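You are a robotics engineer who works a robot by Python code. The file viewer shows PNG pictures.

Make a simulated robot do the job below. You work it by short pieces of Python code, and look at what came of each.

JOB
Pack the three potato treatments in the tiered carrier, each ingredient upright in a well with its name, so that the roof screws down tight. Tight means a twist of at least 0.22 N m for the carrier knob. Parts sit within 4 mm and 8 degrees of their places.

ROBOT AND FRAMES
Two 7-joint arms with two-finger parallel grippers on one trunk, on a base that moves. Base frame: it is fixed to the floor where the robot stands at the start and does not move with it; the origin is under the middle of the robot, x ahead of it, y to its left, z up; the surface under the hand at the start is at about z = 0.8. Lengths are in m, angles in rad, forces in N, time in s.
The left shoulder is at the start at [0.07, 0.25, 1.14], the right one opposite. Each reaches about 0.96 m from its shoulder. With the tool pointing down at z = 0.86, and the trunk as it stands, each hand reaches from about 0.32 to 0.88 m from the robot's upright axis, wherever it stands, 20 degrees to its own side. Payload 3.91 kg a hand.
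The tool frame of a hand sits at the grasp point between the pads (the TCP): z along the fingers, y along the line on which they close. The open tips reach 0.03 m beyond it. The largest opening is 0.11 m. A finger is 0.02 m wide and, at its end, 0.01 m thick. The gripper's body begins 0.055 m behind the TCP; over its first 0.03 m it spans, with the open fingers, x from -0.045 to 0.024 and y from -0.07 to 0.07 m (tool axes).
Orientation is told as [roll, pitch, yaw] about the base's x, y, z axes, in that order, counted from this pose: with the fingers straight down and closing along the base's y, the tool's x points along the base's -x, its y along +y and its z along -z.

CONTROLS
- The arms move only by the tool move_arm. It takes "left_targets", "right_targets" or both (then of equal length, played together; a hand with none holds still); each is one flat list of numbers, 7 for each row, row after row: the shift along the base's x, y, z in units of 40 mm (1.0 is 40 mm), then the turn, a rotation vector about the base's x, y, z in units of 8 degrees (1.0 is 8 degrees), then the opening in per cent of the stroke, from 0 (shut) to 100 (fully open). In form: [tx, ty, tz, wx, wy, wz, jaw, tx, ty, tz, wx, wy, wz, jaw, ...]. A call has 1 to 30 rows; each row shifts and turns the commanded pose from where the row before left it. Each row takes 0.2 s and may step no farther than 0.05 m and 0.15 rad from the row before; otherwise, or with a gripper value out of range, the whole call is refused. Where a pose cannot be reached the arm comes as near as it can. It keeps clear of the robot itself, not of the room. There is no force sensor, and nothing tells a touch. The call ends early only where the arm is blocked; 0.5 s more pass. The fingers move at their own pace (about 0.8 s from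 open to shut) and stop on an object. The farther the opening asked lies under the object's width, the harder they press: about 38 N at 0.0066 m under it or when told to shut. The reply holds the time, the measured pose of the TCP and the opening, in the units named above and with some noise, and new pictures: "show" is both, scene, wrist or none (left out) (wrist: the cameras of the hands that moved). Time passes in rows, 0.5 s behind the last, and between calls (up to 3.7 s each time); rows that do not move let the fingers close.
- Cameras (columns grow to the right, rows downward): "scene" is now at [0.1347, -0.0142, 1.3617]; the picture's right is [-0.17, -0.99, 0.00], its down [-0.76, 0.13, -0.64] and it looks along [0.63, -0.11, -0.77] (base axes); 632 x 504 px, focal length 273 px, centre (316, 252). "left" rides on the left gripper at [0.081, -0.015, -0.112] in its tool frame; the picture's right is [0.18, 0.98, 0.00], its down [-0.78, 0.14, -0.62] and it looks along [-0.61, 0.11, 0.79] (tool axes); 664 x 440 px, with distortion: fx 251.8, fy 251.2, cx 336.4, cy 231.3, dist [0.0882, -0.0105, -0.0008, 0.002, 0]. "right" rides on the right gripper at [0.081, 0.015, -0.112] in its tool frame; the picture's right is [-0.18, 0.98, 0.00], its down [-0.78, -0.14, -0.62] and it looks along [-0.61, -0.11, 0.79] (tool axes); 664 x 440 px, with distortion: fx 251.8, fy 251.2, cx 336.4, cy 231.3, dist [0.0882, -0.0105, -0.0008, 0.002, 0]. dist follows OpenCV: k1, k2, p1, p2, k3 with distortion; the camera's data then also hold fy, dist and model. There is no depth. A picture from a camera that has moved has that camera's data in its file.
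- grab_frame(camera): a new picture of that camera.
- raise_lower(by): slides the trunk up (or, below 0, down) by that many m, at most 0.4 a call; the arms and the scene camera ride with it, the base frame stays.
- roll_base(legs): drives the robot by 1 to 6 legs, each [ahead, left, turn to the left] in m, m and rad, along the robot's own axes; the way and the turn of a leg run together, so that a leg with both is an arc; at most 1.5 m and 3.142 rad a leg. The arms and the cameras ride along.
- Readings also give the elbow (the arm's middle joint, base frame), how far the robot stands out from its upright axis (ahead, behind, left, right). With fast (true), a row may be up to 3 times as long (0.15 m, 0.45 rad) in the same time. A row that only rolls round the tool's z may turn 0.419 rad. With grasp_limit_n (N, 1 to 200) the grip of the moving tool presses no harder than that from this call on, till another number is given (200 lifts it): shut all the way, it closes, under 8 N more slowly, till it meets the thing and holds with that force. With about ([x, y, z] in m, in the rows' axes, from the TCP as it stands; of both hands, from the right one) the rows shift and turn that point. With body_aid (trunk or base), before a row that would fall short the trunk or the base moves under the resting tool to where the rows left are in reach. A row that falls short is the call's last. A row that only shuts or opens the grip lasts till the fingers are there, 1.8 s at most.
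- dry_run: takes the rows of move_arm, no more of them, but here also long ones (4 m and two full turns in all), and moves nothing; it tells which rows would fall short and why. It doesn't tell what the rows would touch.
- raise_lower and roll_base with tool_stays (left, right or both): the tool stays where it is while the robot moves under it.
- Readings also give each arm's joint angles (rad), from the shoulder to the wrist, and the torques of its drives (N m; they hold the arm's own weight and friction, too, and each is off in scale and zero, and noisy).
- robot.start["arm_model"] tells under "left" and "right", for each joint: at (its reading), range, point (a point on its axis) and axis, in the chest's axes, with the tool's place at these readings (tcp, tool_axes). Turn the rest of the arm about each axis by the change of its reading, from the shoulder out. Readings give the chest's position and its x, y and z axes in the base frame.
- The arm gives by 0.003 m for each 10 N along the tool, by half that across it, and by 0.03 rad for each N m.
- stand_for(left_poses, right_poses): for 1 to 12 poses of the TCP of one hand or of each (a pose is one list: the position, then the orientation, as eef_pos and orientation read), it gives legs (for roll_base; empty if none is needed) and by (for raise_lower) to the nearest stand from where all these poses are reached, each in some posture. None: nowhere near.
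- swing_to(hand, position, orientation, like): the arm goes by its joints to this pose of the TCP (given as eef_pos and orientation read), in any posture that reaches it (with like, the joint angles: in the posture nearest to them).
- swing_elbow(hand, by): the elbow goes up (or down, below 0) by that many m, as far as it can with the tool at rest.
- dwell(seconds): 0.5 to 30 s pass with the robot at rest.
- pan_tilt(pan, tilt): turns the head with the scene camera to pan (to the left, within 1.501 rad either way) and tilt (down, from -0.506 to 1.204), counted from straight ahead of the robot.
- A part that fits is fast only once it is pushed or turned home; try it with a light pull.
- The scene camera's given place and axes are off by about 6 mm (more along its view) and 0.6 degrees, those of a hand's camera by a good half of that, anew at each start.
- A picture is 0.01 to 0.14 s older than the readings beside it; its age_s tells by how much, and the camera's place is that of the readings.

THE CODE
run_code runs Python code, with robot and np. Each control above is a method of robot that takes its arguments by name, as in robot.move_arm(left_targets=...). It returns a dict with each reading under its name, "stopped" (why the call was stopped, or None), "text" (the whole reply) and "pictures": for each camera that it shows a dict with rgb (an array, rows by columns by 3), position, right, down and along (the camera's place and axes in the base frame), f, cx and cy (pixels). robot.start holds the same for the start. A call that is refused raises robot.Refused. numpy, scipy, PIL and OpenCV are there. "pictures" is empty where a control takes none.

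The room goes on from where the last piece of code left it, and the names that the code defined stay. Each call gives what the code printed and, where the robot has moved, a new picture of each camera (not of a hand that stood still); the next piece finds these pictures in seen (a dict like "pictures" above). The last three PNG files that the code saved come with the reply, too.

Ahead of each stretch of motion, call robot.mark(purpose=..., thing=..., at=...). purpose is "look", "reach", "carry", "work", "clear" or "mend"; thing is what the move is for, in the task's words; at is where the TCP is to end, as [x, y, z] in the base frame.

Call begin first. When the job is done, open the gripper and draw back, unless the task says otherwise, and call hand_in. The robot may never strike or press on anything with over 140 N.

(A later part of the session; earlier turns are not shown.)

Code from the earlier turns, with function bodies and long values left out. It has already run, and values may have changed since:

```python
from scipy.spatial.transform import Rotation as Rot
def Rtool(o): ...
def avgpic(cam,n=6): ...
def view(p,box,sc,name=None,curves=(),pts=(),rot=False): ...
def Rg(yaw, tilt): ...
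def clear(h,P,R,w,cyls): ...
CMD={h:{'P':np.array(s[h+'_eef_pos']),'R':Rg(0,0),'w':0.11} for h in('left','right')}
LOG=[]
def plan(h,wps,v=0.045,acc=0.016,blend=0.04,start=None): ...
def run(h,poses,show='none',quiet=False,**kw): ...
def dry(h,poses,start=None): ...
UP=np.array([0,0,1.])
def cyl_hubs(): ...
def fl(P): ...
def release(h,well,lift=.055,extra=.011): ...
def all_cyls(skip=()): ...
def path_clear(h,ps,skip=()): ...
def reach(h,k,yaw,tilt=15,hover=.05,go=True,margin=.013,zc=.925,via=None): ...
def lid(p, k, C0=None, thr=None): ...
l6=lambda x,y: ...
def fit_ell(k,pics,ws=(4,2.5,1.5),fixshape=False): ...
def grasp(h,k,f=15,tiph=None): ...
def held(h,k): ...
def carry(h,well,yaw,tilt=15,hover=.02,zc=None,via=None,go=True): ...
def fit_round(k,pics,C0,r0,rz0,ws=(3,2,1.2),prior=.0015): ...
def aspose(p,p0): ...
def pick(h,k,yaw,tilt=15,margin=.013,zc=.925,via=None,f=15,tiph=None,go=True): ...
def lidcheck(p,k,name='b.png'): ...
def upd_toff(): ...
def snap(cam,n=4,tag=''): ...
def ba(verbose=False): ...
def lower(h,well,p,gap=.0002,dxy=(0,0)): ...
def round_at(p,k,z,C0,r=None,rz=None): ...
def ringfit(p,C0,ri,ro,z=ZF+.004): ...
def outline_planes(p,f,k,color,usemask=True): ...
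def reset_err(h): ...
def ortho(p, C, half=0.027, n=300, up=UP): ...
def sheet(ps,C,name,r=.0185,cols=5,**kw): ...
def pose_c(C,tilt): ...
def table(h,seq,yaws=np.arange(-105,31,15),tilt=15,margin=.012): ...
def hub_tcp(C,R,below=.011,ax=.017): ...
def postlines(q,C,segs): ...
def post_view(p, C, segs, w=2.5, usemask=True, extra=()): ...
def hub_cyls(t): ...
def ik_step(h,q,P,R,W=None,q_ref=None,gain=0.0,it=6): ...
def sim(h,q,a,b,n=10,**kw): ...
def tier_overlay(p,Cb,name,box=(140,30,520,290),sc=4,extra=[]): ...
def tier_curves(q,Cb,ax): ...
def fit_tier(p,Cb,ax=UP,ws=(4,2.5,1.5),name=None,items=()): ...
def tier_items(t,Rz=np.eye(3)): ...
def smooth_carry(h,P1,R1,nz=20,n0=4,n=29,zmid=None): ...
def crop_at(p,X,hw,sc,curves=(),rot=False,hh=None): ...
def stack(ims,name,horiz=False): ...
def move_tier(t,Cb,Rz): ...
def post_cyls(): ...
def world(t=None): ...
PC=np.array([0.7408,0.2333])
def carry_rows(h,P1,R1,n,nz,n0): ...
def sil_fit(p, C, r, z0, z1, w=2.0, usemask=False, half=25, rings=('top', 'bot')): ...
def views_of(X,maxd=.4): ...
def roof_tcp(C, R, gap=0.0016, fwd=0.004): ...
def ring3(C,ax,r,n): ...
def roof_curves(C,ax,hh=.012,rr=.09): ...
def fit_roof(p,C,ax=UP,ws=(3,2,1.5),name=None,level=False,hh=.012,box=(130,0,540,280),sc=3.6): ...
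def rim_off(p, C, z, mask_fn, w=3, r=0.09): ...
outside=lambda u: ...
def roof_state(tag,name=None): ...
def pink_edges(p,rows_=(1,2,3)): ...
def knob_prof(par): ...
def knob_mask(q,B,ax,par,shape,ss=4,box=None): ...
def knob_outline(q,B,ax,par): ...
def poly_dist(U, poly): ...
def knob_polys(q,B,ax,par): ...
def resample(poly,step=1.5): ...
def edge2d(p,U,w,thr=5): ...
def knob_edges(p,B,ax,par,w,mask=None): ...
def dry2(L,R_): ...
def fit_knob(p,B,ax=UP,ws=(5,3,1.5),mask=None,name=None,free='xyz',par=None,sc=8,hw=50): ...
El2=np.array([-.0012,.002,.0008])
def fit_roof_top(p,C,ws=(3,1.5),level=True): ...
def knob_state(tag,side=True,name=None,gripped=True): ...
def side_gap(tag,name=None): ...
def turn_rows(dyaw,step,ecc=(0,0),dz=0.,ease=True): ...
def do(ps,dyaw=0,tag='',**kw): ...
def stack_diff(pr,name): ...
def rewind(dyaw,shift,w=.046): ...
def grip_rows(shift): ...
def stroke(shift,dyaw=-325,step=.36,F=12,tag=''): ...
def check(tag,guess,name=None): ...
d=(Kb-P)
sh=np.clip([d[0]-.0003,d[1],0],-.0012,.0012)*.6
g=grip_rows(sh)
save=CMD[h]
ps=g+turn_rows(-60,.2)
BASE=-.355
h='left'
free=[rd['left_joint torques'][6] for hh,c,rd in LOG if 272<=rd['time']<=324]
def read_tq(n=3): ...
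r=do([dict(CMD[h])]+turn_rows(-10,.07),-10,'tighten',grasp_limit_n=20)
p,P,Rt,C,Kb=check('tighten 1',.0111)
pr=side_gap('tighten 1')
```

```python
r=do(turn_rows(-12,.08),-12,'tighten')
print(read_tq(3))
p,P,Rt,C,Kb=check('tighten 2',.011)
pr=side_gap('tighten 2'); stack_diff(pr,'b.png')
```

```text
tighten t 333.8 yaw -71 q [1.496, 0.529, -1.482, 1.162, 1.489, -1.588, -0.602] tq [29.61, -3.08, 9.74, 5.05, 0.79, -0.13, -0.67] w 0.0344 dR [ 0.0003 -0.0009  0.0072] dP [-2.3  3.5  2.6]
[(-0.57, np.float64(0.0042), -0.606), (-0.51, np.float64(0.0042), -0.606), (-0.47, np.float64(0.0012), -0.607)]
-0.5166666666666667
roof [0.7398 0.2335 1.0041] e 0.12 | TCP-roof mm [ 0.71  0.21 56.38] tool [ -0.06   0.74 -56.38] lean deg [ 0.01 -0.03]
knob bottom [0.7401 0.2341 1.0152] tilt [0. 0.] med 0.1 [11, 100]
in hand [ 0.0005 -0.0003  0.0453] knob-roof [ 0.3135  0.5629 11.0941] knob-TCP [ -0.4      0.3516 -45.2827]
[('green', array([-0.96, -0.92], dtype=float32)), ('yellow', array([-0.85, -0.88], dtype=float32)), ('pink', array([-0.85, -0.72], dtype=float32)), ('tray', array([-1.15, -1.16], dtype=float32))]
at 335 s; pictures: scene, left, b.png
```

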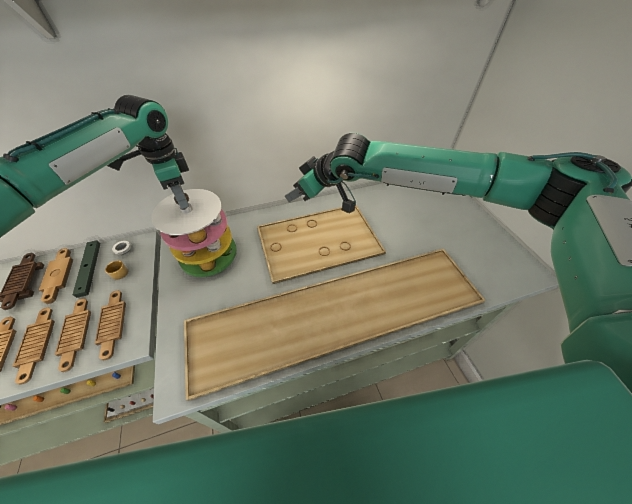

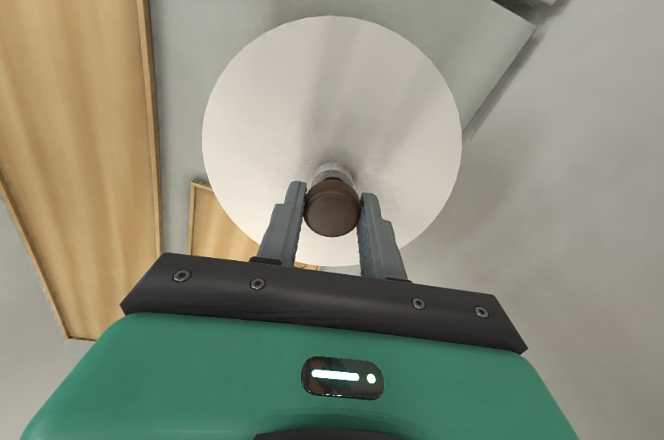

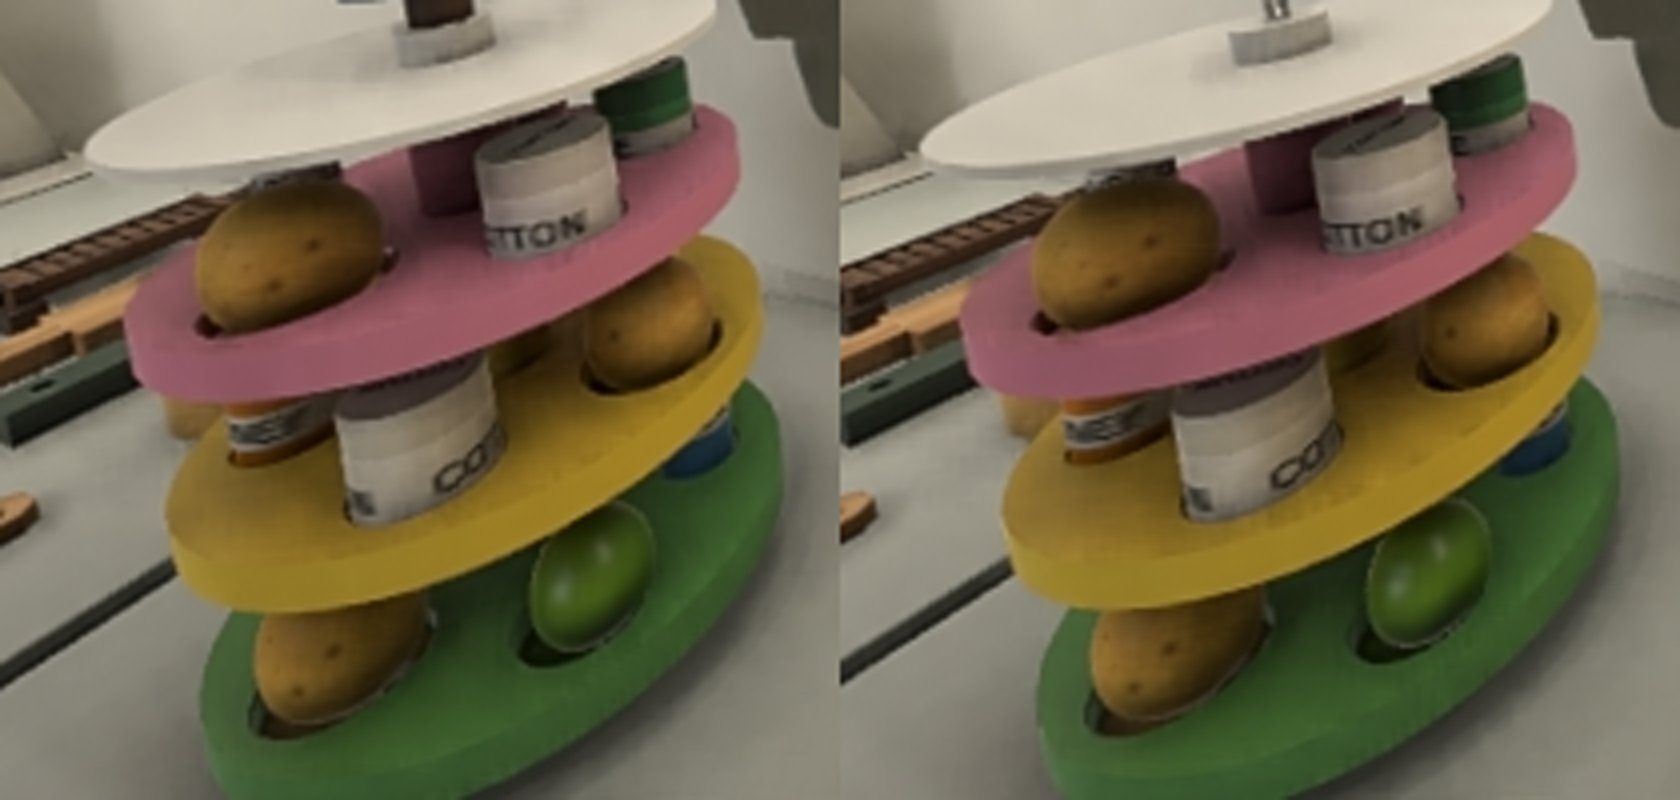

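```python
r=do([dict(CMD[h])]+turn_rows(-10,.07),-10,'tighten',grasp_limit_n=30)
print(read_tq(2))
p,P,Rt,C,Kb=check('tighten 3',.011)
pr=side_gap('tighten 3','c.png'); stack_diff(pr,'b.png')
```

```text
tighten t 336.5 yaw -81 q [1.494, 0.531, -1.477, 1.166, 1.485, -1.59, -0.77] tq [31.35, -1.59, 10.26, 4.46, 0.35, -0.71, -0.68] w 0.034 dR [-0.0002  0.001   0.0117] dP [-2.4  3.5  2.6]
[(-0.58, np.float64(0.0087), -0.773), (-0.48, np.float64(0.0087), -0.775)]
-0.53
roof [0.7401 0.2341 1.0039] e 0.12 | TCP-roof mm [ 0.79  0.13 56.41] tool [  0.     0.77 -56.41] lean deg [-0.03  0.  ]
knob bottom [0.7405 0.2348 1.0152] tilt [0. 0.] med 0.12 [11, 102]
in hand [ 0.0006 -0.0002  0.0452] knob-roof [ 0.4399  0.6622 11.2544] knob-TCP [ -0.3502   0.535  -45.1579]
[('green', array([-0.62, -0.92], dtype=float32)), ('yellow', array([-0.47, -0.9 ], dtype=float32)), ('pink', array([-0.45, -0.78], dtype=float32)), ('tray', array([-0.83, -1.07], dtype=float32))]
at 337 s; pictures: scene, left, c.png, b.png
```

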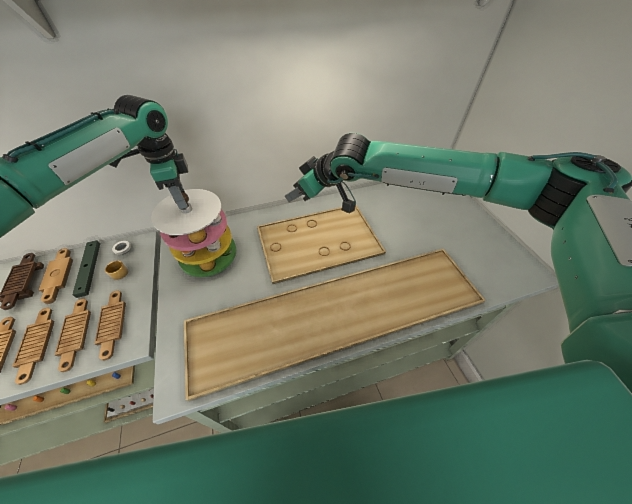

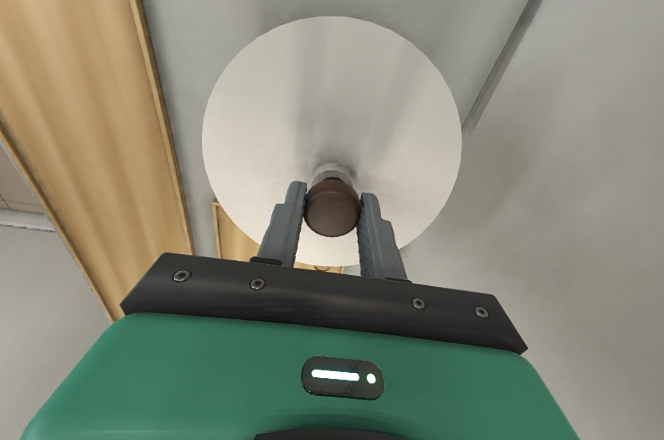

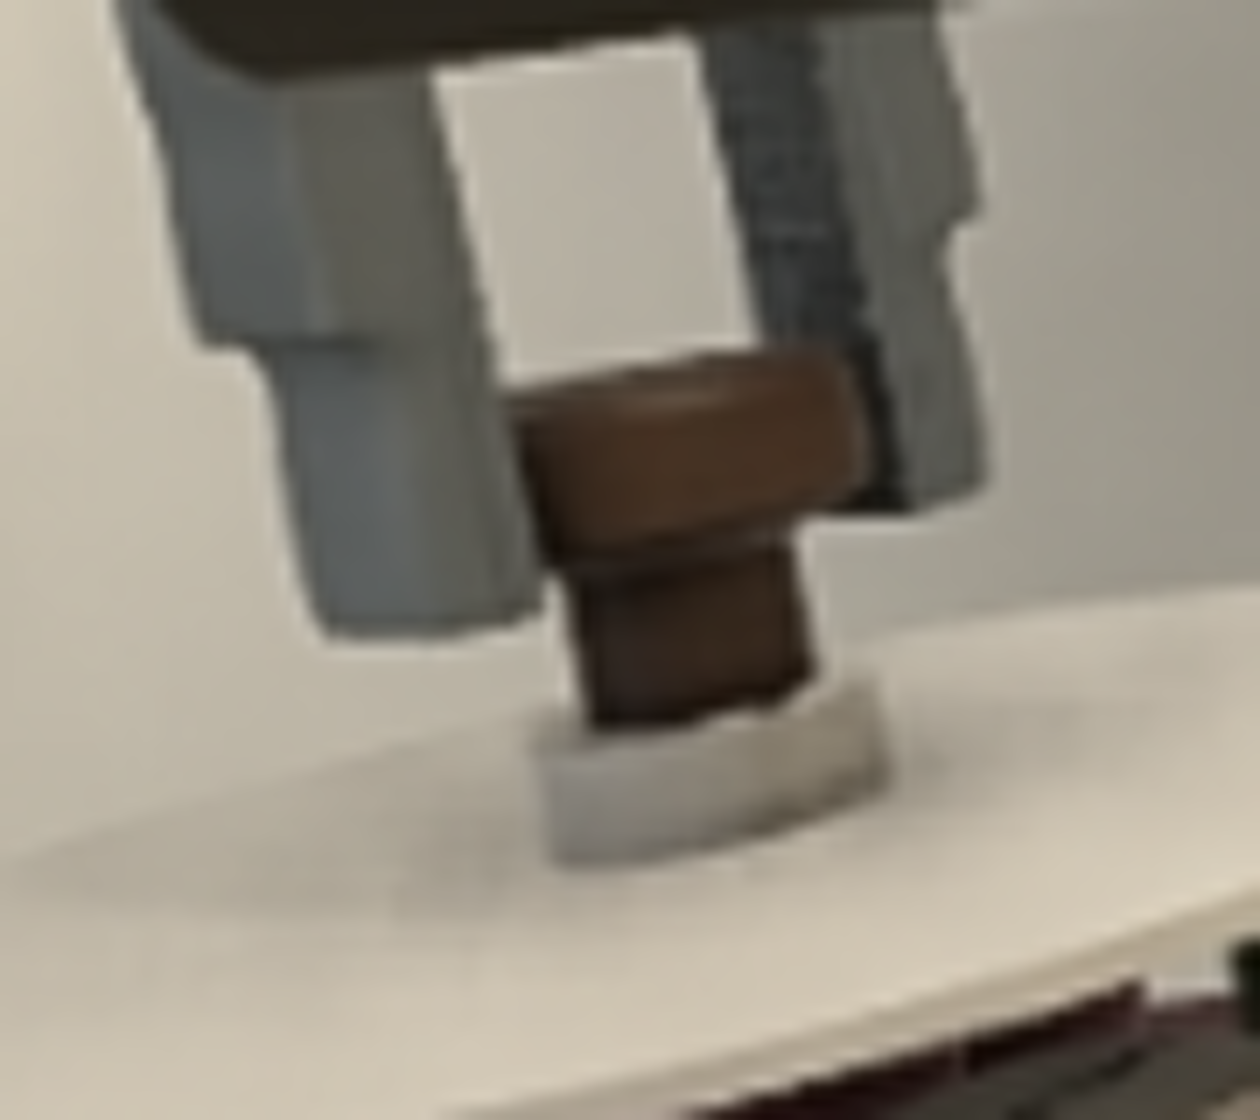

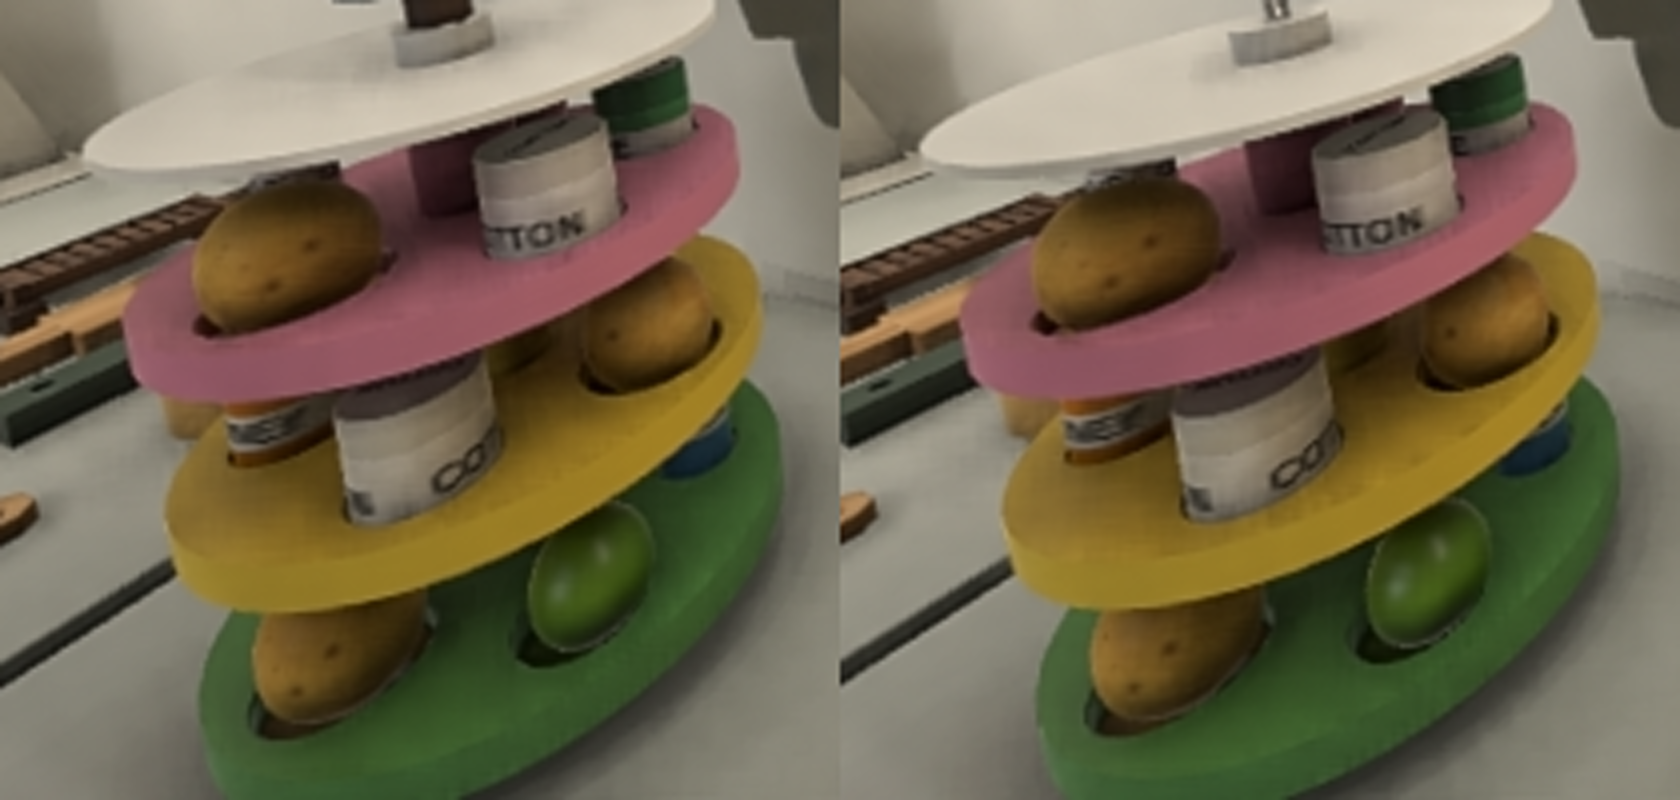

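```python
r=do(turn_rows(-15,.09),-15,'tighten')
print(read_tq(2))
p,P,Rt,C,Kb=check('tighten 4',.011)
pr=side_gap('tighten 4'); stack_diff(pr,'b.png')
```

```text
tighten t 338.5 yaw -96 q [1.491, 0.531, -1.471, 1.166, 1.482, -1.592, -1.033] tq [30.98, -1.18, 10.73, 4.37, 0.21, -0.69, -0.7] w 0.034 dR [-0.0032 -0.0017  0.0115] dP [-2.4  2.5  1.2]
[(-0.58, np.float64(0.0065), -1.038), (-0.48, np.float64(0.0065), -1.038)]
-0.53
roof [0.7399 0.2332 1.0039] e 0.12 | TCP-roof mm [ 0.61  0.26 56.32] tool [  0.13   0.66 -56.32] lean deg [ 0.06 -0.2 ]
knob bottom [0.7403 0.2339 1.015 ] tilt [0. 0.] med 0.11 [12, 102]
in hand [ 0.0005 -0.0003  0.0453] knob-roof [ 0.407   0.6758 11.033 ] knob-TCP [ -0.2035   0.4131 -45.2823]
[('green', array([-0.68, -0.92], dtype=float32)), ('yellow', array([-0.5 , -0.93], dtype=float32)), ('pink', array([-0.44, -0.8 ], dtype=float32)), ('tray', array([-0.92, -1.04], dtype=float32))]
at 339 s; pictures: scene, left, b.png
```

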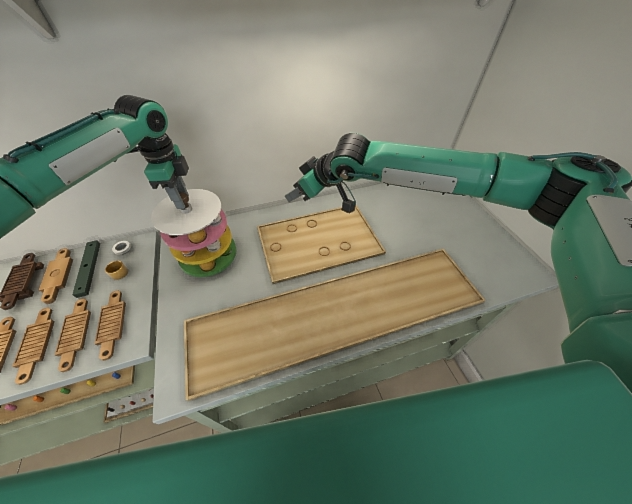

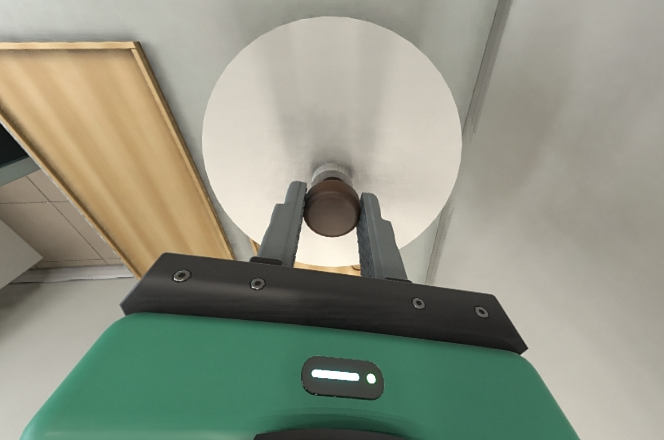

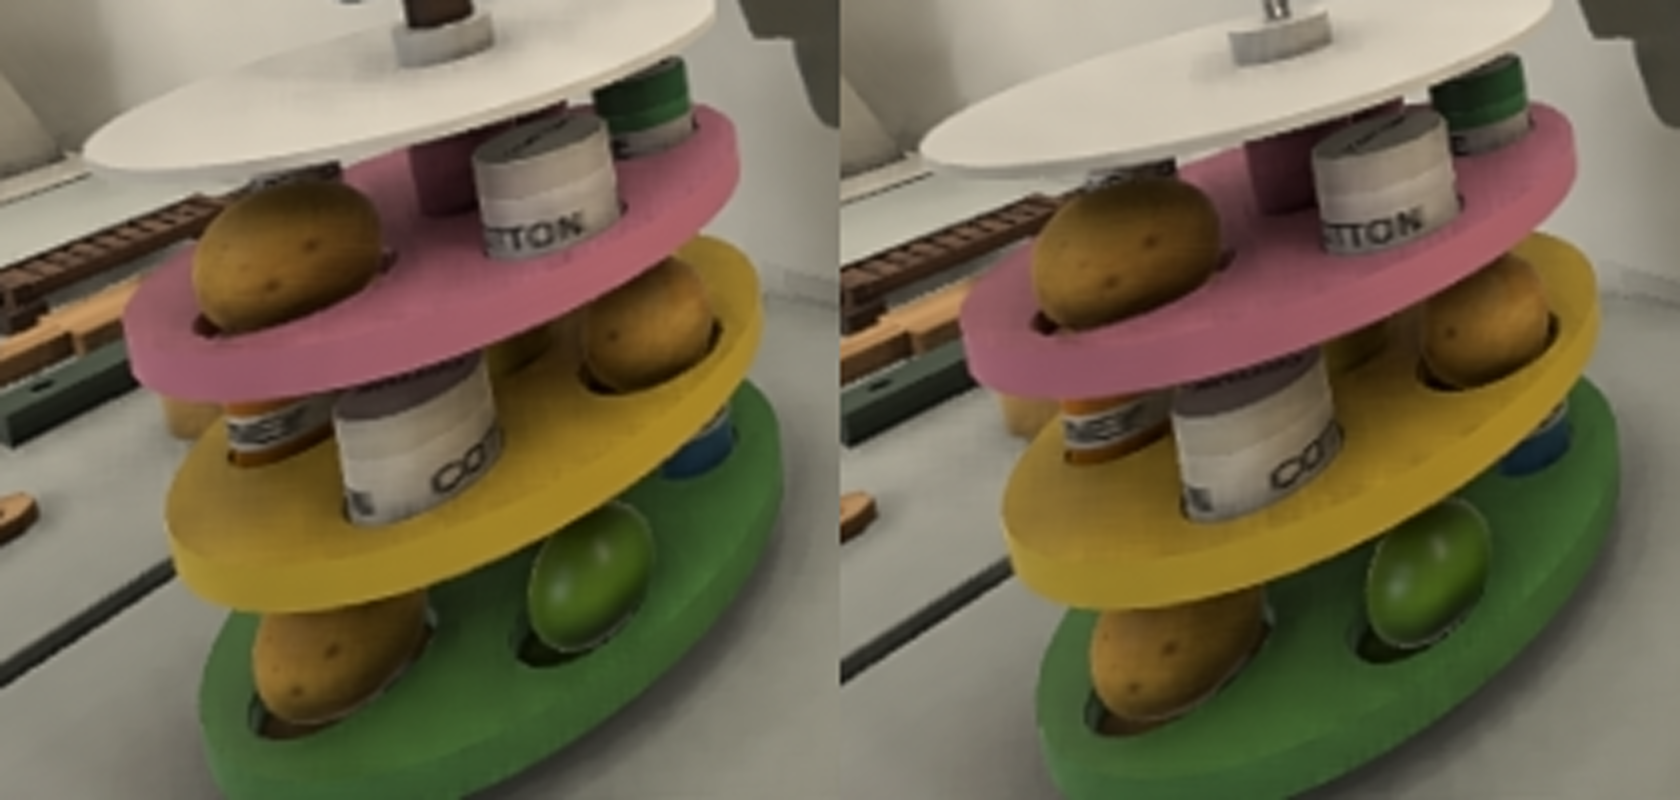

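```python
h='left'
R0=CMD[h]['R']; P0=CMD[h]['P'].copy()
B=np.array([.70,.39,1.075]); RB=Rg(-78,40)
robot.mark(purpose='clear',thing='carrier knob',at=fl(B))
rel=[dict(P=P0,R=R0,w=.06)]
save=dict(CMD[h]); CMD[h]=dict(rel[-1])
ps=plan(h,[dict(P=P0+UP*.055,v=.02,w=.07),dict(P=B,R=RB,v=.04,w=.09)],v=.04,acc=.008,blend=.025)
CMD[h]=save
W_={'knob':(PC,.018,1.037,1.05),'stem':(PC,.015,1.0,1.037),'roof':(PC,.09,.8,1.004)}
cl=[(round(float(clear(h,p_['P']+El2,p_['R'],p_['w'],W_)[0]),3)) for p_ in ps]; print(cl)
d=dry(h,rel+ps); assert 'every row' in d['text'] and min(cl)>.008
r=run(h,rel+ps)
pl=snap('left',14,'final left'); pr=snap('right',14,'final right'); ps_=avgpic('scene',14)
view(pl,(210,0,460,260),5,'a.png',rot=True); view(pr,(380,0,590,245),5,'b.png',rot=True); view(ps_,(130,170,260,295),8,'c.png')
```

```text
[0.012, 0.013, 0.023, 0.033, 0.033, 0.034, 0.045, 0.058, 0.058, 0.064, 0.069, 0.074, 0.076]
14 every row is in reach
left t 344.2 stopped None P [0.6971 0.3912 1.0758] dP mm [-2.9  1.2  0.8] dR [-0.0036 -0.0016  0.002 ] w 0.0891 
   q [1.232, 0.963, -1.138, 1.222, 1.984, -1.361, -1.199] elb [0.3001, 0.5665, 1.2011] chest [0.0051, 0.0014, 1.2745] base [0.0018, -0.0006, -0.002]
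at 344 s; pictures: scene, left, a.png, b.png, c.png
```

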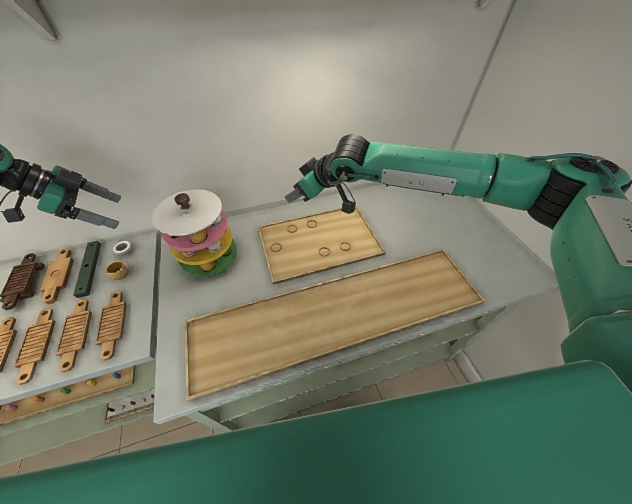

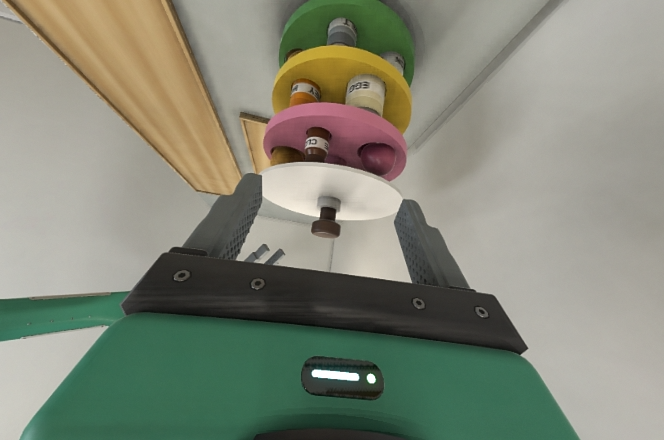

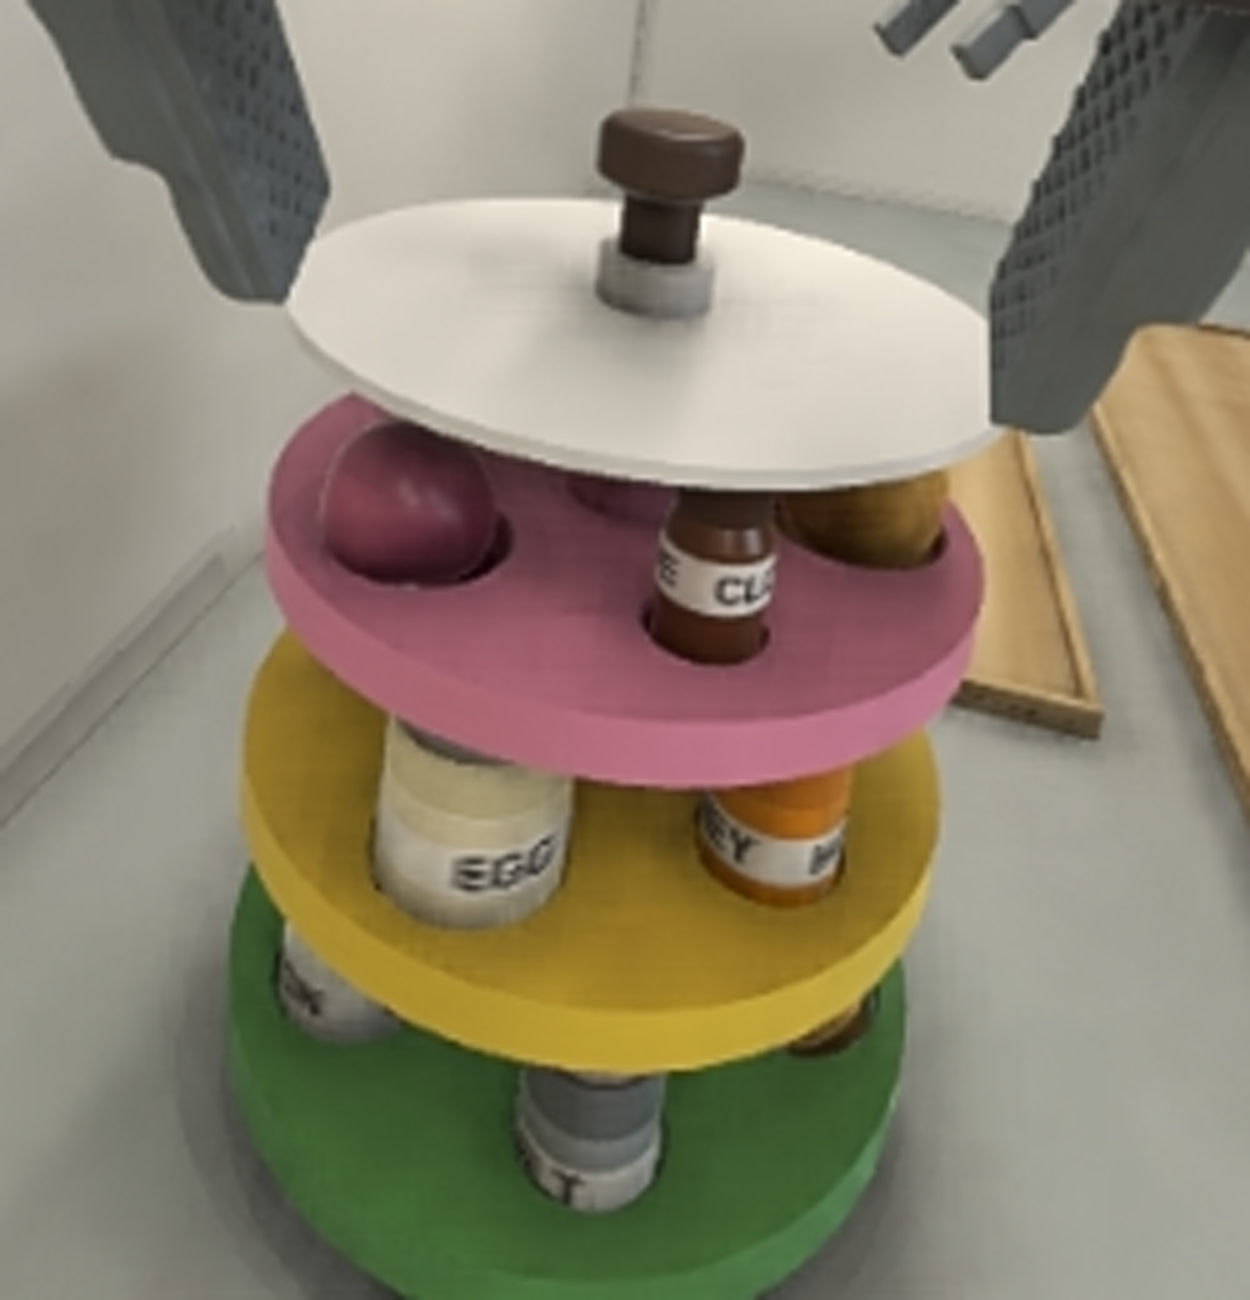

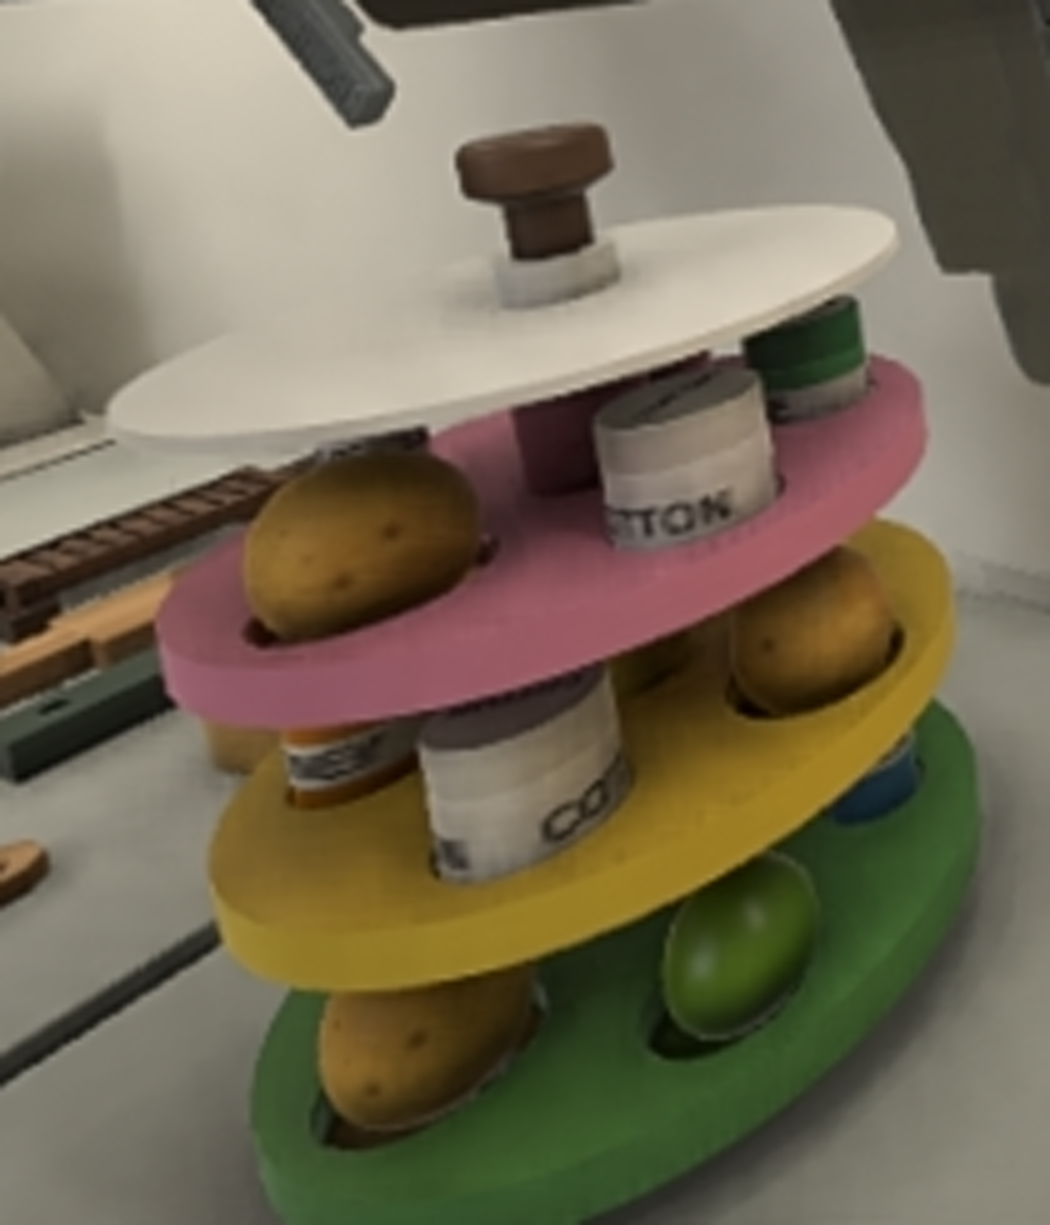

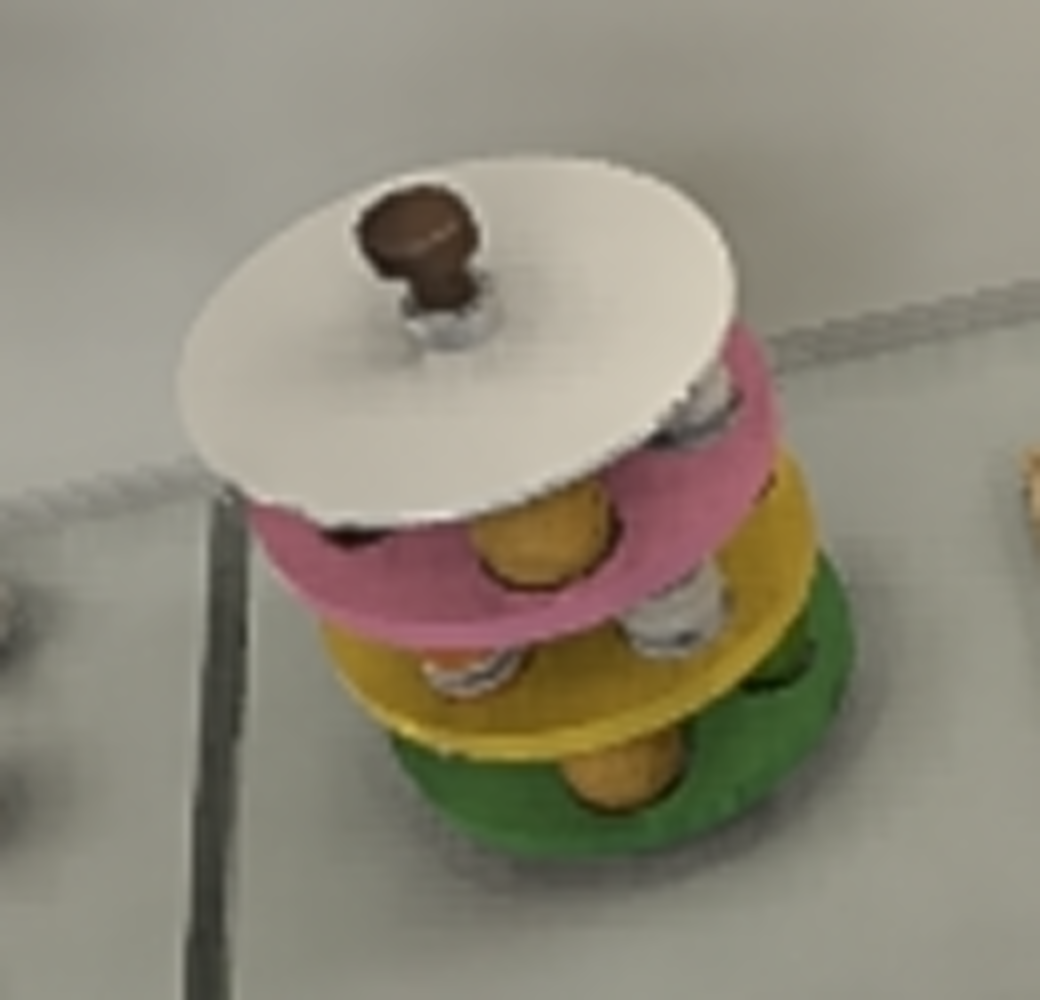

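Request:
hand_in()

```text
Handed in.
```

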